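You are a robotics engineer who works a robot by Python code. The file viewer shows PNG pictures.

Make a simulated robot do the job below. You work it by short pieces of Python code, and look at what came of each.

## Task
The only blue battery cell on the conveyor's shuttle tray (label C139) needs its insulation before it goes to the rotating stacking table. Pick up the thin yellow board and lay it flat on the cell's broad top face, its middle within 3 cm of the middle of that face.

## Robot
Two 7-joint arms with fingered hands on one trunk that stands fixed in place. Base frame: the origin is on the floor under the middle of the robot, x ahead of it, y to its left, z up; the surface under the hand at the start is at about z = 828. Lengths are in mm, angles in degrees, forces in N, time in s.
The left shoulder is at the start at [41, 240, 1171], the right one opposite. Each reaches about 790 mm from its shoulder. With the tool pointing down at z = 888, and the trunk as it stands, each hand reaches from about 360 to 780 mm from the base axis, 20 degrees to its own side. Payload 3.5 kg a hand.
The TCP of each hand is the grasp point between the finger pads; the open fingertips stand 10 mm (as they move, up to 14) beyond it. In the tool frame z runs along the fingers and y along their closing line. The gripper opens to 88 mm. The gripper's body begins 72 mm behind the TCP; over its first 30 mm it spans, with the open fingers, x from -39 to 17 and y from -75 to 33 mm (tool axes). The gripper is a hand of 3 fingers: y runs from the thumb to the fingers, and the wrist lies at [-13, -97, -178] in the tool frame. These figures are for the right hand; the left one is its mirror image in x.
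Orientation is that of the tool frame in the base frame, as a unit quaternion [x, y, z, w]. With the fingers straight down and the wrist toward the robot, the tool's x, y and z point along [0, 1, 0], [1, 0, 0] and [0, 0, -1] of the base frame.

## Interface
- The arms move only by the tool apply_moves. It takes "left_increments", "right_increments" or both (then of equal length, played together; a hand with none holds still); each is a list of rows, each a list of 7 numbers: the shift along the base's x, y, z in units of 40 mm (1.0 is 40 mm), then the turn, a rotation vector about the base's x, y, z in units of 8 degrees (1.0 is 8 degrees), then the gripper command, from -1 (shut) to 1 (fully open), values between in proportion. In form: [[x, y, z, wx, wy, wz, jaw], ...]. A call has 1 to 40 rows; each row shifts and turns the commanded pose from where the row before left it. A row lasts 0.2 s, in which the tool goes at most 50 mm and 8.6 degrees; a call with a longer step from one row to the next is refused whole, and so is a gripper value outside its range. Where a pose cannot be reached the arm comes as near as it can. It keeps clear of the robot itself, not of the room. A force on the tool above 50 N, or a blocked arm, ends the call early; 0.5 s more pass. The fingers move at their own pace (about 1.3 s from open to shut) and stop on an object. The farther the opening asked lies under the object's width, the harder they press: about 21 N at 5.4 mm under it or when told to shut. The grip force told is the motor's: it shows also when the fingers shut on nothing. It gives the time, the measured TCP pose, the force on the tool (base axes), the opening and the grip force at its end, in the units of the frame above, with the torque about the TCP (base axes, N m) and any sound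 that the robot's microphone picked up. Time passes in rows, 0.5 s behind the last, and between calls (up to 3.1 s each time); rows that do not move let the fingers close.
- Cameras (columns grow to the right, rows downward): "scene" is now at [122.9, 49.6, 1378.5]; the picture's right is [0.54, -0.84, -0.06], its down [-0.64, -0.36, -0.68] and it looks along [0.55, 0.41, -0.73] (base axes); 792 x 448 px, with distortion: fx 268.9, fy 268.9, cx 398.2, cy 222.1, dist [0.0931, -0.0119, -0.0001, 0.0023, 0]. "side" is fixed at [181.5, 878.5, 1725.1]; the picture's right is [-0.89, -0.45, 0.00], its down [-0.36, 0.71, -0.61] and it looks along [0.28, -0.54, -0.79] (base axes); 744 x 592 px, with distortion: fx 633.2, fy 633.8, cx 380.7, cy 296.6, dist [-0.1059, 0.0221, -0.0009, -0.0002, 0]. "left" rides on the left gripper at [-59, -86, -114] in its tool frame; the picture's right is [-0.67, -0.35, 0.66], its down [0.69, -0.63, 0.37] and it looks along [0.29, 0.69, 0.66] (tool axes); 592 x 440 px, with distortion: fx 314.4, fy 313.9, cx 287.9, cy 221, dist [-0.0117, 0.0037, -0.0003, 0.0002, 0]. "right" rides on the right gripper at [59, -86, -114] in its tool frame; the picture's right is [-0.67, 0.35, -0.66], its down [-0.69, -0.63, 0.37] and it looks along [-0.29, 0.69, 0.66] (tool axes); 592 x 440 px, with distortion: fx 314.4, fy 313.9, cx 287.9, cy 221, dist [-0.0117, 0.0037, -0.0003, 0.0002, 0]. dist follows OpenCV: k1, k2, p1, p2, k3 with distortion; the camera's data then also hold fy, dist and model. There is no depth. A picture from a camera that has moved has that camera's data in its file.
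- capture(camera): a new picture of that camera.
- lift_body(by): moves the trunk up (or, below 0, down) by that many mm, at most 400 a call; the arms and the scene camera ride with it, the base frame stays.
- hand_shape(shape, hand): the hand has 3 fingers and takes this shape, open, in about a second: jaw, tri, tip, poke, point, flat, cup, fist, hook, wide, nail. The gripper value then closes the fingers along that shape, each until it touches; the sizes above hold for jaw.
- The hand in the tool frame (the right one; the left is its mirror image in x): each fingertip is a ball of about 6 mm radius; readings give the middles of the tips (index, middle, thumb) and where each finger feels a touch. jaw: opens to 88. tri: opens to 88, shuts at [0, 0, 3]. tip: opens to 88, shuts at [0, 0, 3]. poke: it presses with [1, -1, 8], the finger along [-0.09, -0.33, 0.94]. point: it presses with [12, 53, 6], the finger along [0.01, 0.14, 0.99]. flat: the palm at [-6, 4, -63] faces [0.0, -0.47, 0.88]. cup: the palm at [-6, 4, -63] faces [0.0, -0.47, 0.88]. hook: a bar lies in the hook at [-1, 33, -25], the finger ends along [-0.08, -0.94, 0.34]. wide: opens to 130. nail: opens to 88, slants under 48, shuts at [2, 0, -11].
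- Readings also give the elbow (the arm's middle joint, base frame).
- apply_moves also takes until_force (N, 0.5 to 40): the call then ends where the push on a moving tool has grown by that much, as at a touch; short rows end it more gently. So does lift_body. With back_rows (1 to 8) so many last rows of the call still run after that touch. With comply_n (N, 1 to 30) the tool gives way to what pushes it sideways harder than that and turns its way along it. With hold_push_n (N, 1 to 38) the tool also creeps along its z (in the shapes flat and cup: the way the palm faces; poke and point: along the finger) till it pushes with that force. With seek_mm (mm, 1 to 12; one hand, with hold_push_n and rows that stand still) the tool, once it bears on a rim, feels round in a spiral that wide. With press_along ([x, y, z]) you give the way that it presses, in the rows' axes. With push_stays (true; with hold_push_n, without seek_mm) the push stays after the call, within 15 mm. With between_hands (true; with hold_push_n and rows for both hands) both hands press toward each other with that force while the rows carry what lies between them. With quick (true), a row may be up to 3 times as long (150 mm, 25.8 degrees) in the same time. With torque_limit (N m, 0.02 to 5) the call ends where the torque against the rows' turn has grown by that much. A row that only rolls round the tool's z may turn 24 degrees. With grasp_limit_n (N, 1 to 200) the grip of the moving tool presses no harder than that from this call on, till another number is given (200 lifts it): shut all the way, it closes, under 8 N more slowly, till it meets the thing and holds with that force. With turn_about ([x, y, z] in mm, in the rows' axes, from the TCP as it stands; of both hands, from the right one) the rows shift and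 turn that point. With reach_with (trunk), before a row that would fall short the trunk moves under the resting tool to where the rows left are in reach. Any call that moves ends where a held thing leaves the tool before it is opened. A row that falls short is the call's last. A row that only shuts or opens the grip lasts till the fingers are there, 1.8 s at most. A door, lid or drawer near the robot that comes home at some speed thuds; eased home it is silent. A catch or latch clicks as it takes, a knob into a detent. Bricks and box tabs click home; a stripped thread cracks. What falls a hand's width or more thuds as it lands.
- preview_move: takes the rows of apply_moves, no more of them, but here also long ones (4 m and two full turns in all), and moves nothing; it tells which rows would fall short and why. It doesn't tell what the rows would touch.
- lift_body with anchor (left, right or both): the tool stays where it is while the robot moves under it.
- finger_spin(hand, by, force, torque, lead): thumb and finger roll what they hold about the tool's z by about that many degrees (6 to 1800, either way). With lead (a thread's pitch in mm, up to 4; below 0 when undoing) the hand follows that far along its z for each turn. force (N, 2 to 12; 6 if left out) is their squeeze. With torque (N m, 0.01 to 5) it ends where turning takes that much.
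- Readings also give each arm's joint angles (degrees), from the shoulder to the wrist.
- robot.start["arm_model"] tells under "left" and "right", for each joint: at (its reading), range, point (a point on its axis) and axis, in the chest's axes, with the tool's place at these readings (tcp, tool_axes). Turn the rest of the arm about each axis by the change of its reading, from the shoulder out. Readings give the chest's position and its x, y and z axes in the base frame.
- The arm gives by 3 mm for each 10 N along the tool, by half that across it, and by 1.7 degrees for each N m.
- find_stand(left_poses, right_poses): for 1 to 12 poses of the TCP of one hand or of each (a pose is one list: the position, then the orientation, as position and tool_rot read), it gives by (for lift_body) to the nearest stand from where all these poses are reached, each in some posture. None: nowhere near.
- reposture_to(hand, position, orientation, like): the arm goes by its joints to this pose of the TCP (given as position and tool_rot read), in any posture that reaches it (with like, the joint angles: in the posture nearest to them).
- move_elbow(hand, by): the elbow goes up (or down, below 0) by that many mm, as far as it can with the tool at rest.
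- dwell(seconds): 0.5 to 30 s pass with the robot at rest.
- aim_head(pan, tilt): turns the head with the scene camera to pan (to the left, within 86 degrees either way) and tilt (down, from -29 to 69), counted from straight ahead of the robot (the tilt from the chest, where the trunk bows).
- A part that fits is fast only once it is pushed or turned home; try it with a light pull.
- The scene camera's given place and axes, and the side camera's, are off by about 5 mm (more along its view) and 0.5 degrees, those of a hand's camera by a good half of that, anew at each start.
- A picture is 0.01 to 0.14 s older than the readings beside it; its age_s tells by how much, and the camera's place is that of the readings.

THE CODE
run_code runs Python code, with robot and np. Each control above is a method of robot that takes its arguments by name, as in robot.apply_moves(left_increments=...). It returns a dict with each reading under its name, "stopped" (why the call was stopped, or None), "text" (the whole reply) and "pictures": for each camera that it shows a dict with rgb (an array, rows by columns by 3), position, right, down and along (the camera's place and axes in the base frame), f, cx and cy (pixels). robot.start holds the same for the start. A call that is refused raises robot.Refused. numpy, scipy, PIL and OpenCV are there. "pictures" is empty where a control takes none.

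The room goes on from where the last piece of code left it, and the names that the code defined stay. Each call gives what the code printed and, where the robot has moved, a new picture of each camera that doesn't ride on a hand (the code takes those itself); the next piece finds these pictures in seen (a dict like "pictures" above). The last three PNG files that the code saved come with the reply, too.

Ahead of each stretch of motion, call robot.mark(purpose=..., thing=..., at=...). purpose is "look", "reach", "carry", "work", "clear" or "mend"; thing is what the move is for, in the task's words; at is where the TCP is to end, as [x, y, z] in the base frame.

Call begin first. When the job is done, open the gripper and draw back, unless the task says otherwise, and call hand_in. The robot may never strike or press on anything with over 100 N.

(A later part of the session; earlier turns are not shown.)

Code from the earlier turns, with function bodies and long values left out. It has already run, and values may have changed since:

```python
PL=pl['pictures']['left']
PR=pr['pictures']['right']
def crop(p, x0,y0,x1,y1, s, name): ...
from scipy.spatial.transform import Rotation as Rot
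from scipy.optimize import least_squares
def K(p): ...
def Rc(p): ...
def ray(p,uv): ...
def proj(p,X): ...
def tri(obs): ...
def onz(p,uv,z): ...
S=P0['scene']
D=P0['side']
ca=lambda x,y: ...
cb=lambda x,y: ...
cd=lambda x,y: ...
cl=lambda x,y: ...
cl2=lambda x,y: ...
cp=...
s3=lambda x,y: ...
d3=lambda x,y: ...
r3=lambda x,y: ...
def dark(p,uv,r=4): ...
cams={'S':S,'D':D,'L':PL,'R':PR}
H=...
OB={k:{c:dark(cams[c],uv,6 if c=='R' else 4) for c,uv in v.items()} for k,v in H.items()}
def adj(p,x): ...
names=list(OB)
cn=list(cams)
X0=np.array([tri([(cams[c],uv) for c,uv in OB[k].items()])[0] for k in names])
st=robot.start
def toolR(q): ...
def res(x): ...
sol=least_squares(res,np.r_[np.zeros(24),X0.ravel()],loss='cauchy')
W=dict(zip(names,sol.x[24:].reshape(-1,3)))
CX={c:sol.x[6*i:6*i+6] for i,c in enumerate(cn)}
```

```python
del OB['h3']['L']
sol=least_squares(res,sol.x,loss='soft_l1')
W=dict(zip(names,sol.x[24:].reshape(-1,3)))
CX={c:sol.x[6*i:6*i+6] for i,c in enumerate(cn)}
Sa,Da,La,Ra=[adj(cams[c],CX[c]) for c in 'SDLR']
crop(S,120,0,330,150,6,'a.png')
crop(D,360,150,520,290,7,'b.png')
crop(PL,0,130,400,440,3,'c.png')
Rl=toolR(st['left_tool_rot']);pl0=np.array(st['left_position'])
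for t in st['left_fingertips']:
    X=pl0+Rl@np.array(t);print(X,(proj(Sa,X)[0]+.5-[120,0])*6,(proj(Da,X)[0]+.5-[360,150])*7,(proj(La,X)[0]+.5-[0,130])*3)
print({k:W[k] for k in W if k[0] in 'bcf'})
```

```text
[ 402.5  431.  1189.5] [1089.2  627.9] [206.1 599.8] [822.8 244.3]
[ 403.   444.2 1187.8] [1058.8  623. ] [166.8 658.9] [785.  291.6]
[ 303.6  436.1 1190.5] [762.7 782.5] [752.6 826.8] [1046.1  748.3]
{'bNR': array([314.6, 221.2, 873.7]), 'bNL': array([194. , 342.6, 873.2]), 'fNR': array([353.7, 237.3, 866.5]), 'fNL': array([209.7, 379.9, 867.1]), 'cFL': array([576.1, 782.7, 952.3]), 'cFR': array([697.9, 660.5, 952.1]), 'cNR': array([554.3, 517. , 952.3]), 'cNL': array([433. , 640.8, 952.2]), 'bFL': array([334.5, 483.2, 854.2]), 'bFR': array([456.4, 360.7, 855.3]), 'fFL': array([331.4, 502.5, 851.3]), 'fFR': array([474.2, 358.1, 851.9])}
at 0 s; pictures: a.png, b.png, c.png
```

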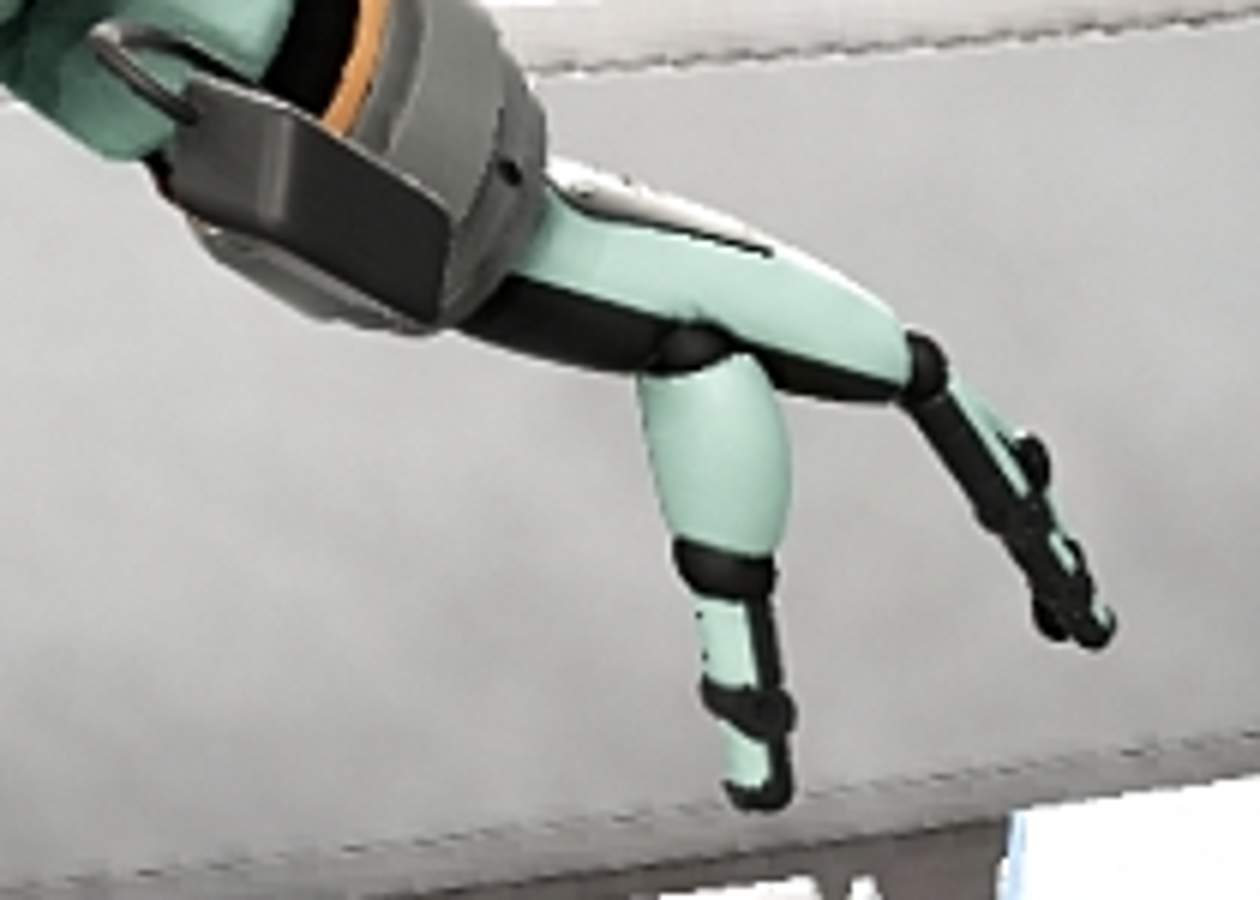

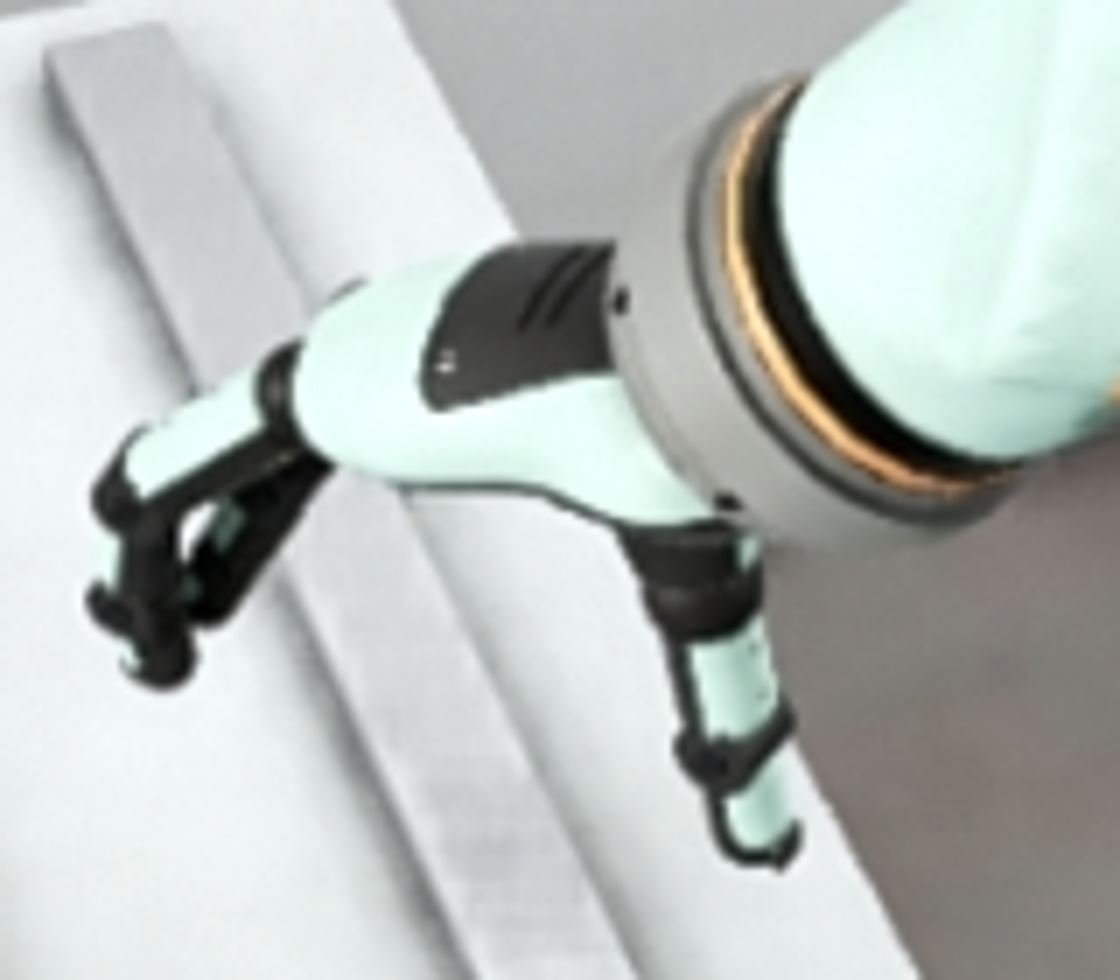

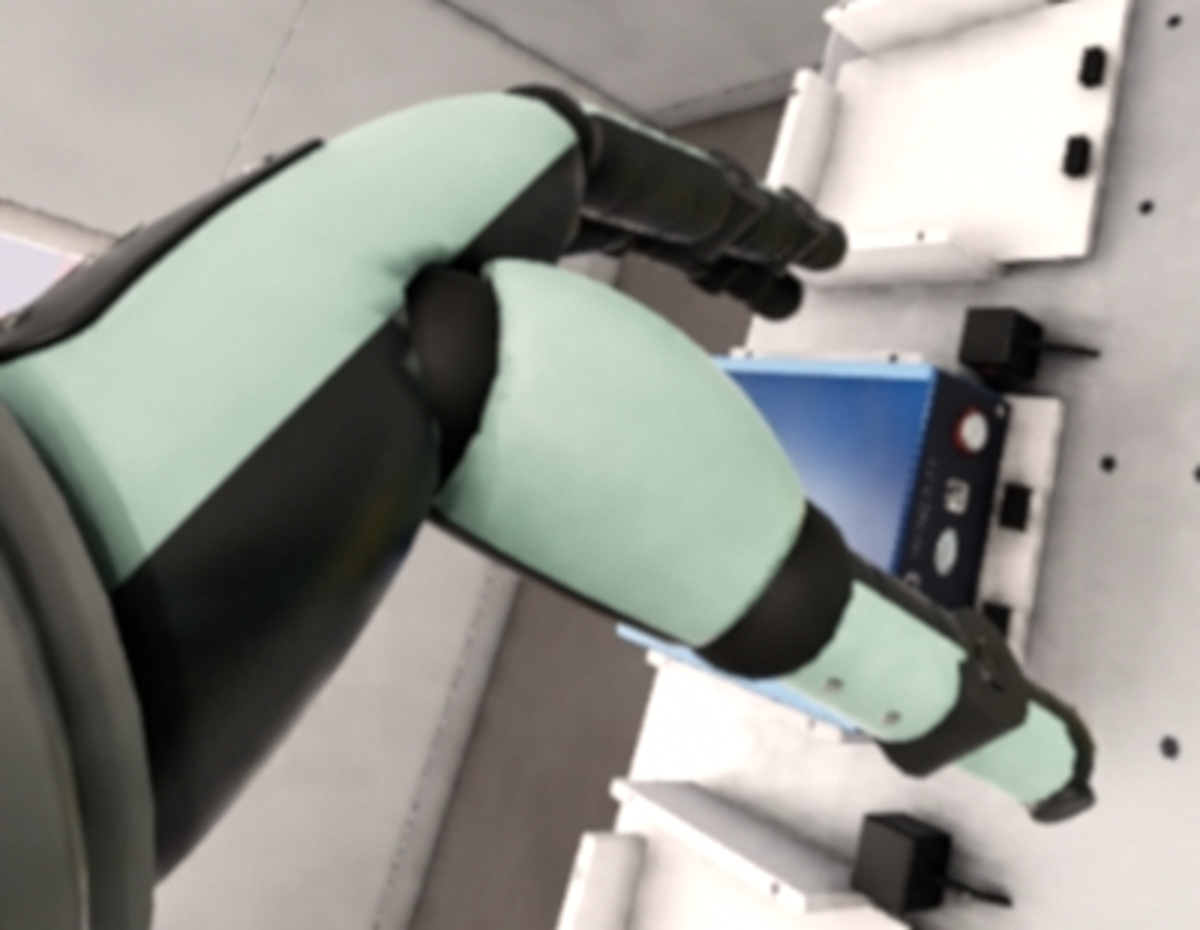

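```python
AM=st['arm_model']['left']
def fk(q,chest_p,chest_ax,full=False):
    R=np.eye(3);t=np.zeros(3);ps=[]
    for i in range(7):
        p=np.array(AM['point'][i]);a=np.array(AM['axis'][i]);a=a/np.linalg.norm(a)
        ps.append(R@p+t)
        Ri=Rot.from_rotvec(a*np.radians(q[i]-AM['at'][i])).as_matrix()
        t=t+R@(p-Ri@p);R=R@Ri
    C=np.array(chest_ax).T
    P=C@(R@np.array(AM['tcp'])+t)+chest_p;T=C@R@np.array(AM['tool_axes']).T
    if full:return P,T,[C@p+chest_p for p in ps]
    return P,T
cp0=np.array(st['chest position']);cax=np.array(st['chest axes'])
print(fk(st['left_joint angles'],cp0,cax,True))
U=np.array([1,1,0])/2**.5;V=np.array([-1,1,0])/2**.5;Z=np.array([0,0,1.])
def uvz(X):X=np.array(X);return np.array([X@U,X@V,X[2]])
def xyz(u,v,z):return u*U+v*V+z*Z
def palmup(yaw,pitch):
    h=np.array([np.cos(np.radians(yaw)),np.sin(np.radians(yaw)),0]);c,s=np.cos(np.radians(pitch)),np.sin(np.radians(pitch))
    z=c*h-s*Z;y=-c*Z-s*h;return np.array([np.cross(y,z),y,z]).T
for k in W:
    if k[0] in 'bcfts':print(k,uvz(W[k]))
Rg=palmup(45,5.3)
G=xyz(379+22,19,870);PG=G-50*Rg[:,2]
Rp=palmup(45,0);PLc=xyz(746,60,954)
pose=lambda p,R:list(map(float,p))+list(map(float,Rot.from_matrix(R).as_quat()))
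print(robot.find_stand(left_poses=[pose(PG,Rg),pose(G,Rg),pose(PLc,Rp)])['text'])
def rows_between(p0,R0,p1,R1,n,g):
    rv=Rot.from_matrix(R1@R0.T).as_rotvec(degrees=True)
    return [list(map(float,np.r_[(p1-p0)/n/40,rv/n/8,g]))]*n
print(Rot.from_matrix(Rg@Rl.T).as_rotvec(degrees=True))
print(robot.preview_move(left_increments=rows_between(pl0,Rl,PG,Rg,24,0))['text'])
```

```text
(array([ 348.8,  435.4, 1193.1]), array([[ 0.,  1.,  0.],
       [ 1., -0.,  0.],
       [ 0.,  0., -1.]]), [array([  41.5,  174.1, 1170.1]), array([  39. ,  241.5, 1170.6]), array([  35.5,  331.7, 1170.7]), array([  48.8,  543.1, 1190.4]), array([ 119.5,  530.5, 1254.1]), array([ 251.3,  448. , 1370.7]), array([ 284.6,  448. , 1326.9])])
tc [ 345.8 -548.1  828. ]
s1 [ 458.4 -521.   840.6]
s2 [ 420.1 -519.8  840.2]
bNR [378.9 -66.1 873.7]
bNL [379.4 105.1 873.2]
fNR [417.9 -82.3 866.5]
fNL [416.9 120.4 867.1]
cFL [960.9 146.1 952.3]
cFR [960.6 -26.5 952.1]
cNR [757.5 -26.4 952.3]
cNL [759.3 146.9 952.2]
bFL [578.2 105.1 854.2]
bFR [577.7 -67.6 855.3]
fFL [589.6 121.  851.3]
fFR [588.6 -82.1 851.9]
by: 100.0
[  95.6   39.4 -104.6]
left hand would fall short: row 10, 11, 12, 13, 14, 15, 16, 17, 18, 19, 20, 21, 22, 23, 24 (row 10: joint 4 at its end (1 is at the shoulder); short by 6.0 mm and 2.0 degrees; the last pose is in reach with the trunk moved by 50.0 mm; with reach_with the robot looks for a place from which the rows are in reach)
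left fingertips at the last pose, as now bent (base frame): [[229.0, 262.0, 826.0], [239.0, 252.0, 825.0], [238.0, 264.0, 925.0]]
at 0 s; pictures: scene, side
```

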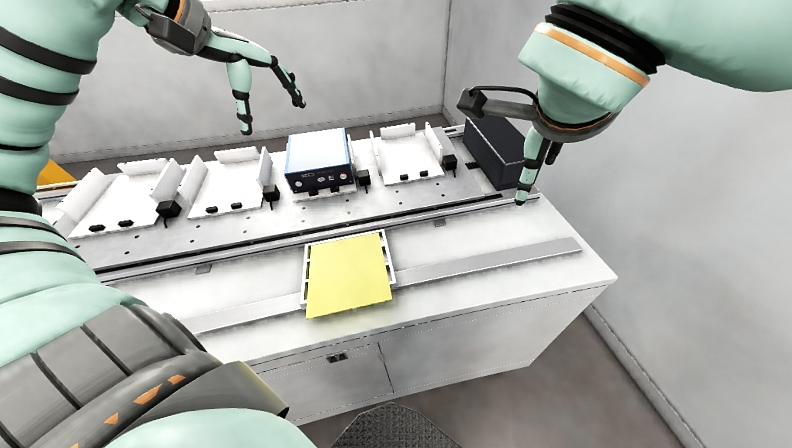

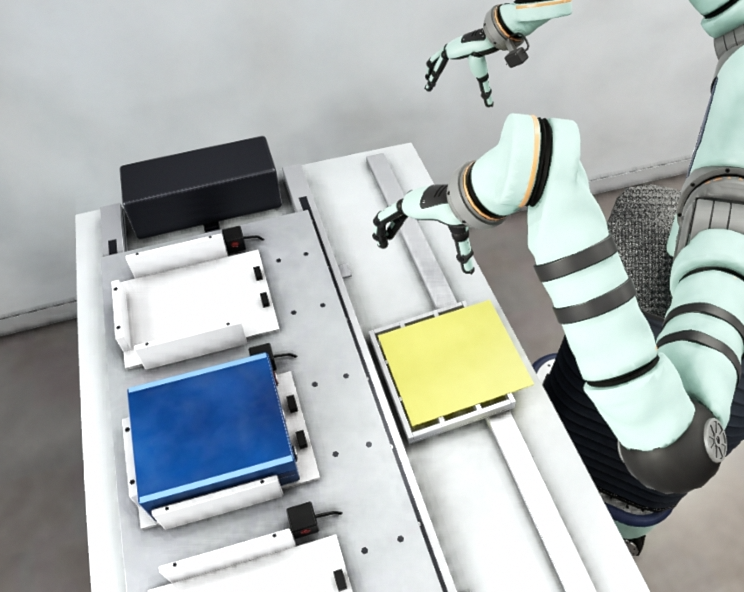

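```python
lo,hi=np.array(AM['range']).T
def ik(p,R,q0,cp,ca_,w=0.02):
    def f(q):
        P,T=fk(q,cp,ca_)
        return np.r_[(P-p),Rot.from_matrix(T@R.T).as_rotvec(degrees=True)*3,(q-q0)*w]
    s=least_squares(f,np.clip(q0,lo+3.1,hi-3.1),bounds=(lo+3,hi-3));return s.x,np.linalg.norm(s.fun[:6])
from scipy.spatial.transform import Slerp
def track(way,q,cp,ca_,n=12,show=3):
    for (p0,R0),(p1,R1) in zip(way[:-1],way[1:]):
        sl=Slerp([0,1],Rot.from_matrix([R0,R1]))
        for i in range(1,n+1):
            s=i/n;q,e=ik(p0+(p1-p0)*s,sl(s).as_matrix(),q,cp,ca_)
            if i%show==0 or e>2:
                P,T,ps=fk(q,cp,ca_,True);print(i,q,round(e,1),'elbow',ps[3],'wrist',ps[6])
        print('--')
    return q
for L in (100,150,200):
    print('lift',L)
    dz=np.array([0,0,L])
    track([(pl0+dz,Rl),(PG,Rg),(G,Rg),(G+[0,0,130],Rp),(PLc,Rp)],np.array(st['left_joint angles']),cp0+dz,cax,show=6)
    r=rows_between(pl0,Rl,PG-dz,Rg,24,0)+rows_between(PG,Rg,G,Rg,2,0)+rows_between(G,Rg,G+[0,0,130],Rp,4,0)+rows_between(G+[0,0,130],Rp,PLc,Rp,10,0)
    print(robot.preview_move(left_increments=r)['text'])
```

```text
3 elbow [ 218.3  444.9 1439.5] wrist [ 233.6  313.5 1134.5]
6 [-63.  144.   21.1 141.   38.1 -51.8  -6.1] 139.4 elbow [ 218.7  444.4 1439.8] wrist [ 236.5  310.8 1136.6]
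7 [-63.  144.   22.5 141.   40.9 -53.4  -6.9] 135.0 elbow [ 219.1  443.9 1440.1] wrist [ 239.7  307.7 1139.1]
8 [-63.  144.   24.1 141.   44.1 -55.2  -7.6] 131.0 elbow [ 219.5  443.3 1440.4] wrist [ 243.1  304.2 1142. ]
9 [-63.  144.   25.8 141.   47.5 -57.3  -8.4] 127.4 elbow [ 219.9  442.7 1440.8] wrist [ 246.6  300.4 1145.4]
10 [-63.  144.   27.7 141.   51.1 -59.6  -9.1] 124.3 elbow [ 220.4  442.  1441.3] wrist [ 250.3  296.1 1149.3]
11 [-63.  144.   29.7 141.   55.1 -62.1  -9.6] 121.5 elbow [ 220.9  441.3 1441.8] wrist [ 254.   291.5 1153.8]
12 [-63.  144.   31.9 141.   59.1 -64.9 -10.1] 119.1 elbow [ 221.4  440.5 1442.4] wrist [ 257.8  286.6 1158.8]
--
1 [-63.  144.   27.7 141.   51.  -66.3  -6. ] 104.4 elbow [ 220.4  442.  1441.3] wrist [ 253.7  300.  1151.7]
2 [-63.  144.   24.  141.   44.2 -68.4  -2.1] 91.9 elbow [ 219.5  443.4 1440.4] wrist [ 249.3  312.1 1146.4]
3 [-63.  144.   20.9 141.   39.1 -70.9   1.4] 83.7 elbow [ 218.6  444.5 1439.7] wrist [ 245.2  322.3 1142.8]
4 [-63.  144.   19.3 136.9  36.8 -67.5  -0.1] 79.1 elbow [ 218.2  445.1 1439.4] wrist [ 258.8  338.6 1136.1]
5 [-63.  144.   17.8 132.6  34.6 -63.4  -1.9] 76.1 elbow [ 217.7  445.6 1439.1] wrist [ 273.3  356.  1130.3]
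6 [-63.  144.   16.5 128.1  32.5 -58.8  -3.7] 74.6 elbow [ 217.3  446.1 1438.9] wrist [ 287.8  374.3 1126. ]
7 [-63.  144.   15.2 123.6  30.4 -53.8  -5.6] 74.8 elbow [ 217.   446.6 1438.7] wrist [ 302.2  393.4 1123.3]
8 [-63.  144.   14.1 119.   28.4 -48.5  -7.5] 76.8 elbow [ 216.6  447.  1438.5] wrist [ 316.2  412.8 1122.2]
9 [-63.  144.   13.  114.4  26.5 -43.1  -9.3] 80.7 elbow [ 216.3  447.4 1438.3] wrist [ 329.5  432.3 1122.9]
10 [-63.  144.   11.9 109.9  24.7 -37.6 -11.1] 86.7 elbow [ 215.9  447.8 1438.2] wrist [ 341.9  451.6 1125.3]
11 [-63.  144.   11.  105.6  23.1 -32.4 -12.7] 94.6 elbow [ 215.6  448.1 1438.1] wrist [ 353.1  470.1 1129.2]
12 [-63.  144.   10.1 101.6  21.6 -27.5 -14.1] 104.6 elbow [ 215.3  448.5 1438. ] wrist [ 363.1  487.5 1134.2]
--
left hand would fall short: row 10, 11, 12, 13, 14, 15, 16, 17, 18, 19, 20, 21, 24, 40 (row 10: joint 1, 4 at its end (1 is at the shoulder); short by 22.0 mm and 6.0 degrees; another posture of the arm reaches the last pose; with reach_with the robot looks for a place from which the rows are in reach)
left fingertips at the last pose, as now bent (base frame): [[482.0, 573.0, 757.0], [493.0, 564.0, 756.0], [485.0, 569.0, 856.0]]
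lift 200
4 [-63.  104.2  68.6 141.   95.8 -81.3  36. ] 2.5 elbow [  49.3  528.2 1465.4] wrist [ 278.9  343.9 1359.3]
5 [-63.  115.1  58.5 141.   87.9 -79.5  36.8] 14.5 elbow [ 101.8  515.1 1477.3] wrist [ 285.6  319.  1313.8]
6 [-63.  131.2  47.  141.   77.1 -77.4  44.4] 19.4 elbow [ 173.3  479.1 1490. ] wrist [ 281.6  288.2 1261.8]
7 [-63.  144.   36.8 141.   65.5 -71.4  48.3] 22.0 elbow [ 222.4  438.7 1493.8] wrist [ 267.1  275.1 1221.5]
8 [-63.  144.   30.3 141.   54.7 -60.7  37.9] 55.7 elbow [ 221.   441.1 1491.9] wrist [ 255.1  288.5 1204.7]
9 [-63.  144.   24.6 141.   44.3 -51.9  28.2] 95.3 elbow [ 219.6  443.1 1490.5] wrist [ 242.8  300.3 1192.2]
10 [-63.  144.   19.9 141.   35.2 -45.   18.6] 136.6 elbow [ 218.4  444.9 1489.5] wrist [ 231.2  310.  1183.6]
11 [-63.  144.   16.3 141.   27.9 -39.7   8.3] 178.7 elbow [ 217.3  446.2 1488.9] wrist [ 220.9  317.6 1177.8]
12 [-63.  144.   13.4 141.   22.4 -35.6  -3.1] 221.1 elbow [ 216.4  447.2 1488.4] wrist [ 211.9  323.8 1173.9]
--
1 [-63.  144.   13.3 141.   22.2 -36.1  -2.8] 220.1 elbow [ 216.4  447.3 1488.4] wrist [ 212.1  324.3 1173.8]
2 [-63.  144.   13.3 141.   22.  -36.7  -2.5] 219.1 elbow [ 216.4  447.3 1488.4] wrist [ 212.2  324.9 1173.8]
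3 [-63.  144.   13.2 141.   21.8 -37.2  -2.2] 218.1 elbow [ 216.3  447.3 1488.4] wrist [ 212.3  325.4 1173.7]
4 [-63.  144.   13.1 141.   21.6 -37.7  -1.9] 217.2 elbow [ 216.3  447.4 1488.4] wrist [ 212.4  325.9 1173.7]
5 [-63.  144.   13.  140.9  21.5 -38.1  -1.7] 216.4 elbow [ 216.3  447.4 1488.3] wrist [ 212.8  326.6 1173.6]
6 [-63.  144.   13.  140.5  21.4 -37.9  -1.8] 215.5 elbow [ 216.3  447.4 1488.3] wrist [ 214.4  328.  1172.9]
7 [-63.  144.   12.9 140.1  21.4 -37.7  -1.9] 214.7 elbow [ 216.2  447.4 1488.3] wrist [ 216.   329.5 1172.3]
8 [-63.  144.   12.9 139.7  21.3 -37.5  -2.1] 214.0 elbow [ 216.2  447.4 1488.3] wrist [ 217.6  331.  1171.7]
9 [-63.  144.   12.8 139.3  21.2 -37.4  -2.2] 213.2 elbow [ 216.2  447.5 1488.3] wrist [ 219.2  332.5 1171.1]
10 [-63.  144.   12.8 138.9  21.2 -37.2  -2.3] 212.5 elbow [ 216.2  447.5 1488.3] wrist [ 220.8  334.  1170.5]
11 [-63.  144.   12.7 138.5  21.1 -37.   -2.5] 211.8 elbow [ 216.2  447.5 1488.3] wrist [ 222.4  335.6 1169.9]
12 [-63.  144.   12.6 138.1  21.  -36.8  -2.6] 211.1 elbow [ 216.2  447.5 1488.3] wrist [ 224.1  337.1 1169.3]
--
1 [-63.  144.   13.1 138.7  22.  -38.6  -2.4] 203.6 elbow [ 216.3  447.3 1488.4] wrist [ 223.3  334.3 1170.9]
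2 [-63.  144.   13.7 139.4  23.  -40.5  -2.2] 196.2 elbow [ 216.5  447.2 1488.4] wrist [ 222.5  331.4 1172.7]
3 [-63.  144.   14.2 140.2  24.1 -42.6  -1.9] 189.1 elbow [ 216.7  447.  1488.5] wrist [ 221.7  328.3 1174.6]
4 [-63.  144.   14.8 140.9  25.2 -44.7  -1.6] 182.1 elbow [ 216.8  446.7 1488.6] wrist [ 220.8  325.2 1176.6]
5 [-63.  144.   15.5 141.   26.6 -45.7  -2.1] 175.4 elbow [ 217.1  446.5 1488.7] wrist [ 222.5  323.5 1177.7]
6 [-63.  144.   16.3 141.   28.2 -46.7  -2.6] 168.9 elbow [ 217.3  446.2 1488.9] wrist [ 224.7  321.9 1178.9]
7 [-63.  144.   17.1 141.   29.9 -47.8  -3.2] 162.8 elbow [ 217.5  445.9 1489. ] wrist [ 227.   320.  1180.2]
8 [-63.  144.   18.1 141.   31.8 -49.   -3.8] 157.0 elbow [ 217.8  445.5 1489.2] wrist [ 229.5  318.  1181.7]
9 [-63.  144.   19.1 141.   33.9 -50.2  -4.5] 151.6 elbow [ 218.1  445.2 1489.4] wrist [ 232.2  315.7 1183.4]
10 [-63.  144.   20.2 141.   36.2 -51.6  -5.2] 146.6 elbow [ 218.4  444.7 1489.6] wrist [ 235.   313.2 1185.3]
11 [-63.  144.   21.5 141.   38.8 -53.2  -5.9] 142.0 elbow [ 218.8  444.3 1489.9] wrist [ 238.1  310.3 1187.6]
12 [-63.  144.   23.  141.   41.7 -54.9  -6.7] 137.9 elbow [ 219.2  443.7 1490.2] wrist [ 241.3  307.2 1190.3]
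--
1 [-63.  144.   20.4 141.   36.7 -57.9  -2.9] 127.2 elbow [ 218.5  444.7 1489.6] wrist [ 238.3  316.6 1187.2]
2 [-63.  144.   18.1 141.   33.1 -61.    0.3] 119.8 elbow [ 217.8  445.5 1489.2] wrist [ 235.6  324.8 1185.2]
3 [-63.  144.   16.8 137.3  31.3 -58.3  -0.8] 115.2 elbow [ 217.4  446.  1489. ] wrist [ 248.   339.8 1179.2]
4 [-63.  144.   15.6 133.4  29.5 -55.   -2.1] 111.9 elbow [ 217.1  446.5 1488.7] wrist [ 261.1  355.7 1174. ]
5 [-63.  144.   14.4 129.4  27.8 -51.4  -3.4] 110.1 elbow [ 216.7  446.9 1488.6] wrist [ 274.2  372.3 1170.1]
6 [-63.  144.   13.4 125.3  26.1 -47.5  -4.8] 109.9 elbow [ 216.4  447.3 1488.4] wrist [ 287.2  389.4 1167.4]
7 [-63.  144.   12.4 121.2  24.4 -43.3  -6.1] 111.4 elbow [ 216.1  447.6 1488.3] wrist [ 300.   406.8 1166.1]
8 [-63.  144.   11.5 117.2  22.8 -39.   -7.4] 114.5 elbow [ 215.8  448.  1488.1] wrist [ 312.3  424.3 1166.2]
9 [-63.  144.   10.6 113.2  21.2 -34.8  -8.7] 119.5 elbow [ 215.5  448.3 1488. ] wrist [ 323.9  441.6 1167.7]
10 [-63.  144.    9.8 109.3  19.8 -30.6  -9.8] 126.3 elbow [ 215.2  448.6 1487.9] wrist [ 334.7  458.3 1170.5]
11 [-63.  144.    9.1 105.6  18.4 -26.7 -10.7] 135.0 elbow [ 215.   448.8 1487.8] wrist [ 344.6  474.3 1174.3]
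12 [-63.  144.    8.4 102.2  17.  -23.1 -11.5] 145.3 elbow [ 214.8  449.1 1487.8] wrist [ 353.5  489.4 1179. ]
--
left hand would fall short: row 10, 11, 12, 13, 14, 15, 16, 19, 20, 21, 22, 23, 24, 30, 40 (row 10: joint 1, 4 at its end (1 is at the shoulder); short by 24.0 mm and 6.0 degrees; another posture of the arm reaches the last pose; with reach_with the robot looks for a place from which the rows are in reach)
left fingertips at the last pose, as now bent (base frame): [[482.0, 573.0, 707.0], [493.0, 564.0, 706.0], [485.0, 569.0, 806.0]]
at 0 s; pictures: scene, side
```

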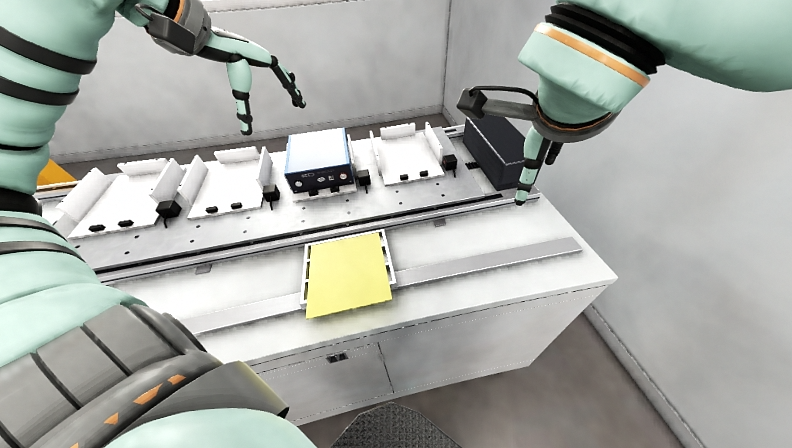

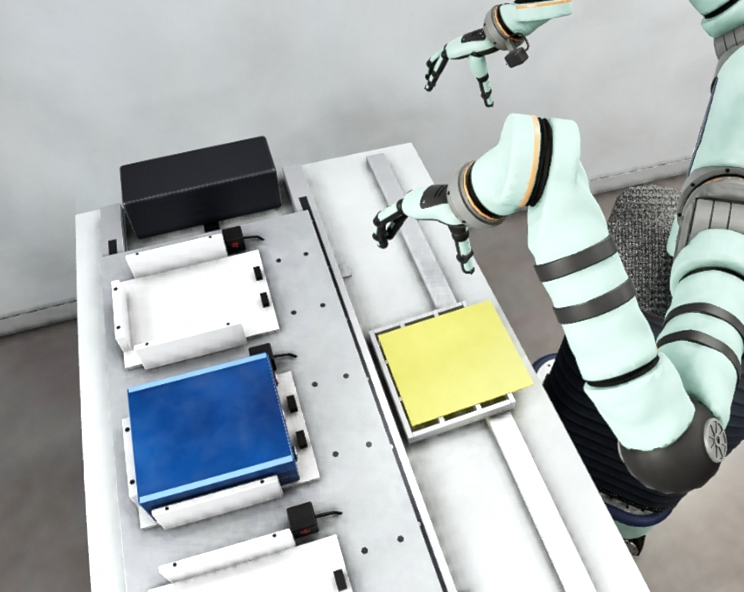

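```python
def ik0(p,R,q0,cp,ca_,extra=None):
    def f(q):
        P,T,ps=fk(q,cp,ca_,True)
        r=np.r_[(P-p),Rot.from_matrix(T@R.T).as_rotvec(degrees=True)*3]
        if extra is not None:r=np.r_[r,extra(q,ps)]
        return r
    s=least_squares(f,np.clip(q0,lo+2.1,hi-2.1),bounds=(lo+2,hi-2),max_nfev=60);return s.x,np.linalg.norm(s.fun[:6])
rng=np.random.default_rng(0)
for L in (100,200):
  for nm,(p,R) in {'PG':(PG,Rg),'PL':(PLc,Rp)}.items():
    out=[]
    for i in range(25):
        q,e=ik0(p,R,rng.uniform(lo,hi),cp0+[0,0,L],cax)
        if e<0.5: out.append(q)
    print(L,nm)
    out.sort(key=lambda q:(q[5]>0,q[2]))
    for q in out[::2]: print('  ',np.round(q),'elbow',np.round(fk(q,cp0+[0,0,L],cax,True)[2][3]))
```

```text
100 PG
   [-26.  15. -40. 126. -24. -99. -68.] elbow [-111.  296. 1013.]
   [ 16.  42. -81. 127.  84. 162.  51.] elbow [ 105.  417. 1031.]
100 PL
   [  67.   81. -108.   97.   30.  -64.  -31.] elbow [ 203.  505. 1275.]
   [ 23.  75. -46.  97.  30. -70. -59.] elbow [ 129.  520. 1186.]
   [ 76.  -7. 120.  97.   3. -48. 122.] elbow [ 321.  167. 1143.]
   [  8.  53. -10.  96. 162.  74.  52.] elbow [  86.  477. 1085.]
   [ 81.  -3. 128.  97. 161.  47. -93.] elbow [ 336.  175. 1169.]
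   [ 83.  -1. 131.  97. 162.  47. -98.] elbow [ 342.  180. 1181.]
200 PG
   [  64.   11. -144.  103.   75. -118.   53.] elbow [ 299.  236. 1192.]
   [-22.  13. -38. 103. -32. -84. -59.] elbow [ -89.  289. 1100.]
   [-37. -19. -12. 102. -63. -43. -91.] elbow [-119.  126. 1139.]
   [ -2.  31. -64. 104. 104. 114.  79.] elbow [  13.  374. 1100.]
   [ -4.  30. -62. 104. 104. 112.  78.] elbow [   3.  369. 1098.]
200 PL
   [  57.   66. -107.   79.   22.  -59.  -23.] elbow [ 228.  477. 1298.]
   [ 44.  68. -86.  79.  20. -60. -35.] elbow [ 195.  489. 1274.]
   [ 35.  66. -71.  79.  18. -60. -44.] elbow [ 172.  492. 1254.]
   [ 20.  59. -43.  78.  13. -60. -62.] elbow [ 132.  482. 1208.]
   [ 15.  53. -31.  78.  10. -59. -71.] elbow [ 116.  469. 1184.]
   [ 37.  -8.  74.  79.  -2. -37. 167.] elbow [ 202.  208. 1111.]
   [ 73.   3. 138.  78.  21. -37.  86.] elbow [ 325.  218. 1234.]
   [ 11.  19.  18.  78. 150.  50.  30.] elbow [  99.  344. 1090.]
at 0 s; pictures: none, as the robot has not moved
```

```python
q0=np.array(st['left_joint angles'])
for L in (100,150):
    cpL=cp0+[0,0,L]
    for nm,(p,R) in {'PG':(PG,Rg),'G':(G,Rg),'UP':(G+[0,0,120],Rp),'PL':(PLc,Rp)}.items():
        q=np.array([-26,15,-40,126,-24,-99,-68.])
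        print(L,nm)
        for q2 in (10,20,30,40):
            q,e=ik0(p,R,q,cpL,cax,lambda q,ps:[(q[1]-q2)*0.5]);print('   ',np.round(q),round(e,1),np.round(fk(q,cpL,cax,True)[2][3]))
L=130;cpL=cp0+[0,0,L]
qg,e=ik0(PG,Rg,np.array([-26,15,-40,126,-24,-99,-68.]),cpL,cax,lambda q,ps:[(q[1]-22)*0.5])
for s in np.linspace(0,1,11):
    P,T,ps=fk(q0+(qg-q0)*s,cpL,cax,True);print(round(s,1),np.round(P),np.round(T[:,2]*100),np.round(T[:,1]*100),'el',np.round(ps[3]),'wr',np.round(ps[6]))
```

```text
100 PG
    [-30.  10. -36. 126. -30. -91. -75.] 0.0 [-128.  268. 1018.]
    [ -23.   20.  -44.  126.  -19. -106.  -61.] 0.0 [ -92.  321. 1009.]
    [ -12.   30.  -54.  127.   -2. -123.  -41.] 0.0 [ -36.  371. 1008.]
    [   8.   40.  -73.  127.   31. -150.   -3.] 0.0 [  64.  413. 1021.]
100 G
    [-26.  10. -28. 124. -24. -87. -82.] 0.0 [-106.  274. 1007.]
    [-21.  20. -34. 125. -15. -99. -69.] 0.0 [ -80.  326. 1005.]
    [ -13.   30.  -43.  125.   -4. -111.  -53.] 0.0 [ -40.  374. 1010.]
    [  -2.   40.  -55.  126.   12. -125.  -32.] 0.0 [  21.  417. 1025.]
100 UP
    [ -26.    7.  -32.  142.  -26. -102.  -90.] 7.7 [-102.  255. 1003.]
    [ -20.   16.  -36.  142.  -17. -115.  -77.] 8.8 [-76. 303. 997.]
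    [ -13.   24.  -41.  142.   -4. -130.  -61.] 10.0 [-40. 348. 999.]
    [  -5.   33.  -48.  142.   14. -148.  -39.] 11.2 [   4.  386. 1007.]
100 PL
    [  16.   10.   33.   96.    7.  -69. -142.] 0.0 [122. 303. 984.]
    [  11.   20.   22.   96.   11.  -71. -128.] 0.0 [100. 351. 993.]
    [   8.   30.   12.   96.   15.  -73. -115.] 0.0 [  86.  395. 1013.]
    [   7.   40.    3.   96.   19.  -74. -103.] 0.0 [  81.  434. 1040.]
150 PG
    [-28.  10. -35. 115. -33. -85. -70.] 0.0 [-117.  270. 1062.]
    [-20.  20. -44. 115. -21. -99. -56.] 0.0 [ -82.  322. 1055.]
    [  -9.   30.  -56.  116.   -4. -116.  -37.] 0.0 [ -23.  371. 1054.]
    [  22.   40.  -90.  117.   42. -147.   15.] 0.0 [ 132.  406. 1081.]
150 G
    [-25.  10. -27. 114. -28. -80. -77.] 0.0 [ -98.  275. 1052.]
    [-19.  20. -35. 114. -19. -92. -64.] 0.0 [ -71.  326. 1052.]
    [ -11.   30.  -46.  114.   -7. -104.  -48.] 0.0 [ -28.  374. 1057.]
    [   3.   40.  -62.  115.   10. -119.  -26.] 0.0 [  42.  415. 1072.]
150 UP
    [-27.  10. -30. 135. -26. -95. -85.] 0.0 [-111.  272. 1059.]
    [ -21.   20.  -36.  136.  -16. -108.  -71.] 0.0 [ -82.  325. 1056.]
    [ -13.   30.  -43.  136.   -3. -123.  -54.] 0.0 [ -39.  374. 1060.]
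    [  -2.   40.  -54.  137.   17. -142.  -29.] 0.0 [  21.  417. 1075.]
150 PL
    [  14.   10.   31.   88.    1.  -58. -141.] 0.0 [ 114.  304. 1032.]
    [  10.   20.   19.   88.    4.  -61. -125.] 0.0 [  94.  350. 1042.]
    [   8.   30.    8.   88.    8.  -63. -111.] 0.0 [  84.  393. 1061.]
    [  7.  40.  -3.  88.  12. -65. -98.] 0.0 [  83.  432. 1088.]
0.0 [ 349.  435. 1323.] [   0.    0. -100.] [100.  -0.   0.] el [  49.  543. 1320.] wr [ 285.  448. 1457.]
0.1 [ 356.  491. 1244.] [ -9.  17. -98.] [100.   0.  -9.] el [  41.  543. 1282.] wr [ 306.  480. 1384.]
0.2 [ 347.  532. 1164.] [-21.  35. -91.] [ 97.  -3. -23.] el [  31.  538. 1244.] wr [ 314.  499. 1305.]
0.3 [ 326.  556. 1087.] [-30.  52. -80.] [ 91.  -8. -40.] el [  19.  528. 1206.] wr [ 312.  503. 1225.]
0.4 [ 301.  562. 1018.] [-34.  68. -66.] [ 81. -15. -57.] el [   6.  513. 1171.] wr [ 300.  490. 1149.]
0.5 [276. 550. 960.] [-29.  81. -50.] [ 66. -21. -72.] el [  -8.  492. 1138.] wr [ 282.  462. 1080.]
0.6 [256. 521. 914.] [-16.  91. -37.] [ 47. -26. -84.] el [ -23.  467. 1109.] wr [ 259.  419. 1022.]
0.7 [243. 476. 880.] [  4.  96. -27.] [ 28. -27. -92.] el [ -38.  437. 1083.] wr [233. 365. 979.]
0.8 [236. 415. 860.] [ 27.  94. -21.] [ 10. -24. -97.] el [ -52.  405. 1063.] wr [206. 301. 952.]
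0.9 [234. 342. 858.] [ 50.  85. -15.] [ -2. -17. -99.] el [ -66.  369. 1047.] wr [179. 233. 942.]
1.0 [235. 262. 875.] [70. 70. -9.] [  -7.   -7. -100.] el [ -78.  332. 1036.] wr [154. 163. 951.]
at 0 s; pictures: none, as the robot has not moved
```

```python
robot.mark(purpose="reach",thing="thin yellow board",at=[float(x) for x in PG])
r=robot.lift_body(by=150,anchor="left");print(r['text'])
```

```text
time: 2.9
left_position: [353.4, 436.9, 1188.2]
left_tool_rot: [0.708, 0.706, -0.001, 0.001]
left_ft_force: [-0.3, -1.3, 0.2]
left_torque: [-0.02, -0.01, -0.03]
left_width: 87.4
left_grip_force: 0.0
left_shape: jaw
left_fingertips: [[-4.7, 49.5, 1.7], [8.5, 50.0, 3.4], [0.2, -49.4, 0.5]]
left_joint angles: [-7.4, 71.2, 29.5, 124.9, 102.0, -100.8, 53.7]
left_elbow: [12.5, 531.0, 1237.9]
right_position: [462.7, 68.9, 1287.6]
right_tool_rot: [0.707, 0.707, 0.001, 0.002]
right_ft_force: [0.1, -0.1, -1.2]
right_torque: [0.0, 0.04, -0.01]
right_width: 87.4
right_grip_force: 0.0
right_shape: jaw
right_fingertips: [[4.4, 49.3, 1.9], [-9.0, 49.4, 3.6], [0.6, -50.1, 1.9]]
right_joint angles: [128.2, 29.0, -99.8, 90.9, -110.5, 78.8, -113.1]
right_elbow: [268.3, -206.5, 1535.4]
trunk travel left (down, up): [-400.0, 55.0]
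chest position: [-24.7, 3.2, 1323.3]
chest axes: [[0.9999, 0.0, -0.0114], [0.0, 1.0, -0.0019], [0.0114, 0.0019, 0.9999]]
head pan, tilt: [33.0, 41.7]
at 3 s; pictures: scene, side
```

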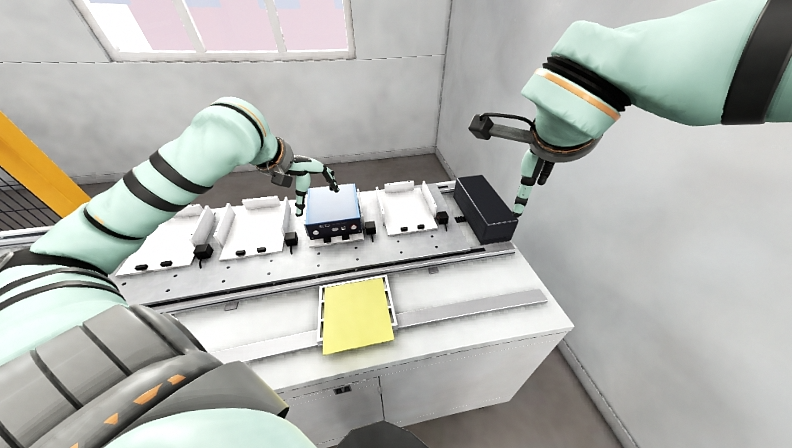

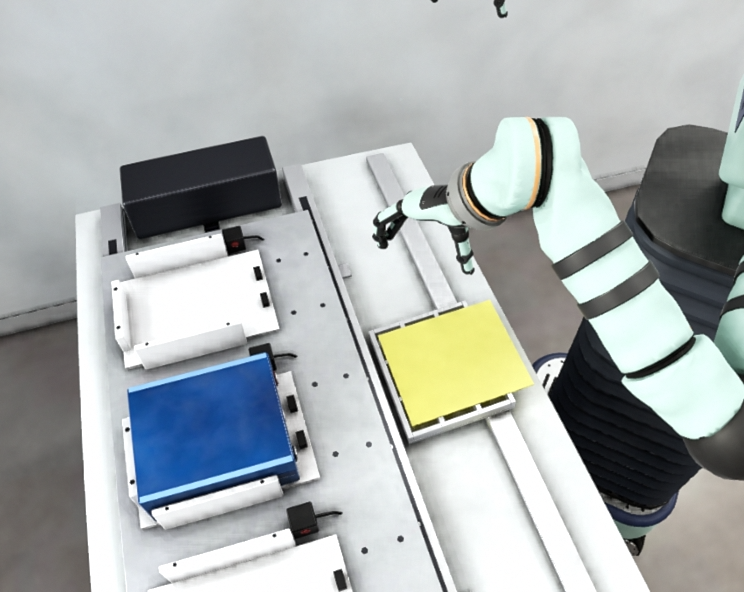

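```python
cur=r
def state(r): return np.array(r['left_position'],float),toolR(r['left_tool_rot']),np.array(r['left_joint angles'],float),np.array(r['chest position'],float),np.array(r['chest axes'],float)
p0,R0,q0,cpL,caL=state(cur)
Gc=xyz(379.2+22,19.3,873.4-22*0.0935-1.0)
PG=Gc-52*Rg[:,2];print(Gc,PG,uvz(PG))
qg,e=ik0(PG,Rg,np.array([-20,20,-44,115,-21,-99,-56.]),cpL,caL,lambda q,ps:[(q[1]-22)*0.5]);print(qg,e)
def bez(c,s):
    c=[np.array(x,float) for x in c]
    while len(c)>1:c=[a+(b-a)*s for a,b in zip(c[:-1],c[1:])]
    return c[0]
def to_rows(poses,g):
    out=[]
    for i,((a,Ra_),(b,Rb)) in enumerate(zip(poses[:-1],poses[1:])):
        out.append([float(x) for x in np.r_[(b-a)/40,Rot.from_matrix(Rb@Ra_.T).as_rotvec(degrees=True)/8,g[i] if np.ndim(g) else g]])
    return out
N=28
Tf0=fk(q0,cpL,caL)[1]
def ease(t): # trapezoid speed
    a=0.15;v=1/(1-a)
    return v*t*t/(2*a) if t<a else (1-v*(1-t)**2/(2*a) if t>1-a else v*(t-a/2))
ctrl=[p0,[335,520,1090],[215,380,1000],PG+[-25,-5,45],PG]
poses=[]
for i in range(N+1):
    s=ease(i/N);T=fk(q0+(qg-q0)*s,cpL,caL)[1]
    corr=Rot.from_rotvec(Rot.from_matrix(R0@Tf0.T).as_rotvec()*(1-s)).as_matrix()
    poses.append((bez(ctrl,s),corr@T))
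g=np.linspace(1,-0.4,N+6)[7:].tolist();g=[1-(1.4)*min(1,(i+1)/16) for i in range(N)]
rows=to_rows(poses,g)
print('max step',max(np.linalg.norm(x[:3])*40 for x in rows),max(np.linalg.norm(x[3:6])*8 for x in rows))
q=q0.copy()
for i,(p,R) in enumerate(poses):
    s=ease(i/N);qt=q0+(qg-q0)*s
    q,e=ik0(p,R,q,cpL,caL,lambda q,ps:(q-qt)*0.03)
    if i%2==0:print(i,np.round(uvz(p)),np.round(q),round(e,1))
print(robot.preview_move(left_increments=rows)['text'])
rest=rows_between(PG,Rg,Gc,Rg,2,-.4)+rows_between(Gc,Rg,Gc+[0,0,120],Rp,3,-.4)+rows_between(Gc+[0,0,120],Rp,PLc+[0,0,30],Rp,6,-.4)
print(robot.preview_move(left_increments=rows+rest)['text'])
```

```text
[270.  297.3 870.3] [233.4 260.7 875.1] [349.4  19.3 875.1]
[ -18.9   22.   -46.9  112.9  -14.2 -103.7  -52.8] 5.736198274514467e-13
max step 21.803730322437968 6.869968253101261
0 [ 559.   59. 1188.] [  -7.   71.   29.  124.  101. -100.   53.] 0.0
2 [ 562.   65. 1180.] [  -8.   70.   28.  124.  100. -101.   51.] 0.0
4 [ 565.   79. 1157.] [  -9.   69.   26.  124.   96. -102.   46.] 0.0
6 [ 557.   93. 1125.] [ -11.   69.   21.  127.   91. -104.   42.] 0.0
8 [ 538.  100. 1094.] [ -11.   68.   14.  131.   85. -108.   40.] 0.0
10 [ 511.  101. 1064.] [  -9.   66.    4.  135.   79. -116.   40.] 0.0
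12 [ 480.   98. 1035.] [  -7.   57.   -6.  139.   74. -129.   38.] 0.0
14 [ 448.   90. 1006.] [ -11.   23.   -4.  139.   52. -144.    8.] 0.0
16 [417.  78. 980.] [ -15.   19.  -14.  137.   33. -137.   -7.] 0.0
18 [390.  65. 955.] [ -18.   18.  -25.  133.   20. -130.  -17.] 0.0
20 [368.  51. 931.] [ -19.   17.  -33.  128.    9. -124.  -27.] 0.0
22 [353.  37. 910.] [ -20.   18.  -39.  123.   -0. -118.  -36.] 0.0
24 [347.  26. 891.] [ -19.   19.  -44.  117.   -8. -111.  -45.] 0.0
26 [348.  21. 879.] [ -19.   21.  -46.  114.  -13. -106.  -51.] 0.0
28 [349.  19. 875.] [ -19.   22.  -47.  113.  -14. -104.  -53.] 0.0
every row is in reach
left fingertips at the last pose, as now bent (base frame): [[226.0, 261.0, 830.0], [237.0, 251.0, 829.0], [236.0, 263.0, 929.0]]
every row is in reach
left fingertips at the last pose, as now bent (base frame): [[481.0, 573.0, 939.0], [492.0, 564.0, 938.0], [484.0, 569.0, 1038.0]]
at 3 s; pictures: scene, side
```

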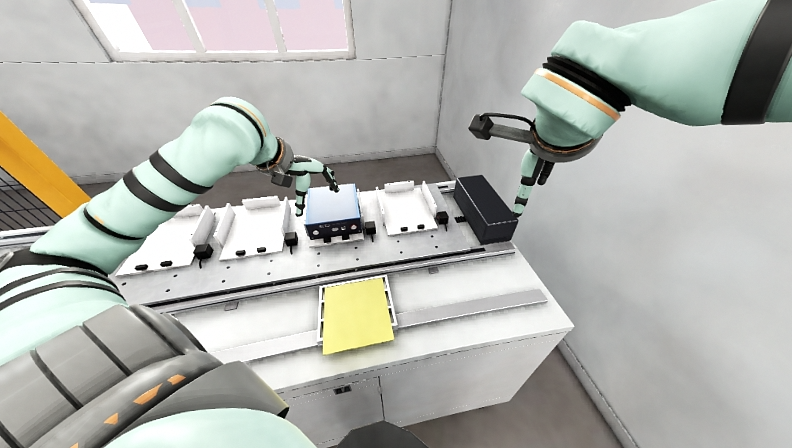

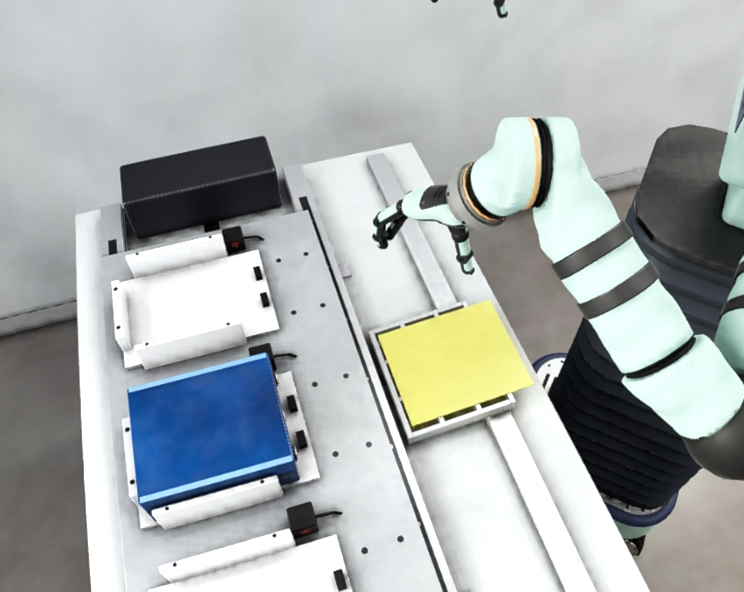

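```python
robot.mark(purpose="reach",thing="thin yellow board",at=[float(x) for x in PG])
cur=robot.apply_moves(left_increments=rows);print(cur['text'])
L1=robot.capture(camera="left")['pictures']['left']
p1,R1,q1,cpL,caL=state(cur)
print(uvz(p1),Rot.from_matrix(R1@Rg.T).as_rotvec(degrees=True))
crop(L1,0,0,592,440,2,'a.png')
```

```text
time: 9.3
left_position: [230.6, 259.6, 879.9]
left_tool_rot: [0.683, -0.284, 0.261, -0.621]
left_ft_force: [0.6, -0.5, -0.9]
left_torque: [0.02, 0.01, -0.02]
left_width: 25.7
left_grip_force: 0.1
left_shape: jaw
left_fingertips: [[-5.0, 19.1, 3.1], [9.0, 19.2, 3.6], [0.2, -19.9, 3.5]]
left_joint angles: [22.3, 38.8, -92.8, 115.0, 45.4, -144.7, 14.4]
left_elbow: [131.0, 399.3, 1096.4]
right_position: [462.1, 68.2, 1288.8]
right_tool_rot: [0.707, 0.707, 0.001, 0.002]
right_ft_force: [-0.4, 0.1, -0.4]
right_torque: [0.0, 0.0, 0.03]
right_width: 87.4
right_grip_force: 0.2
right_shape: jaw
right_fingertips: [[4.4, 49.3, 1.9], [-9.0, 49.4, 3.6], [0.6, -50.1, 1.9]]
right_joint angles: [128.1, 28.7, -99.9, 90.8, -110.7, 78.8, -112.8]
right_elbow: [271.4, -205.6, 1536.8]
left joints allow a turn about the tool's z of: [20.0, -130.0]
trunk travel left (down, up): [-400.0, 55.0]
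chest position: [-25.0, 1.4, 1325.2]
chest axes: [[0.9999, 0.0, -0.0106], [0.0, 1.0, -0.001], [0.0106, 0.001, 0.9999]]
head pan, tilt: [33.0, 41.7]
[346.6  20.5 879.9] [-0.2 -0.1 -0.4]
at 9 s; pictures: scene, side, a.png
```

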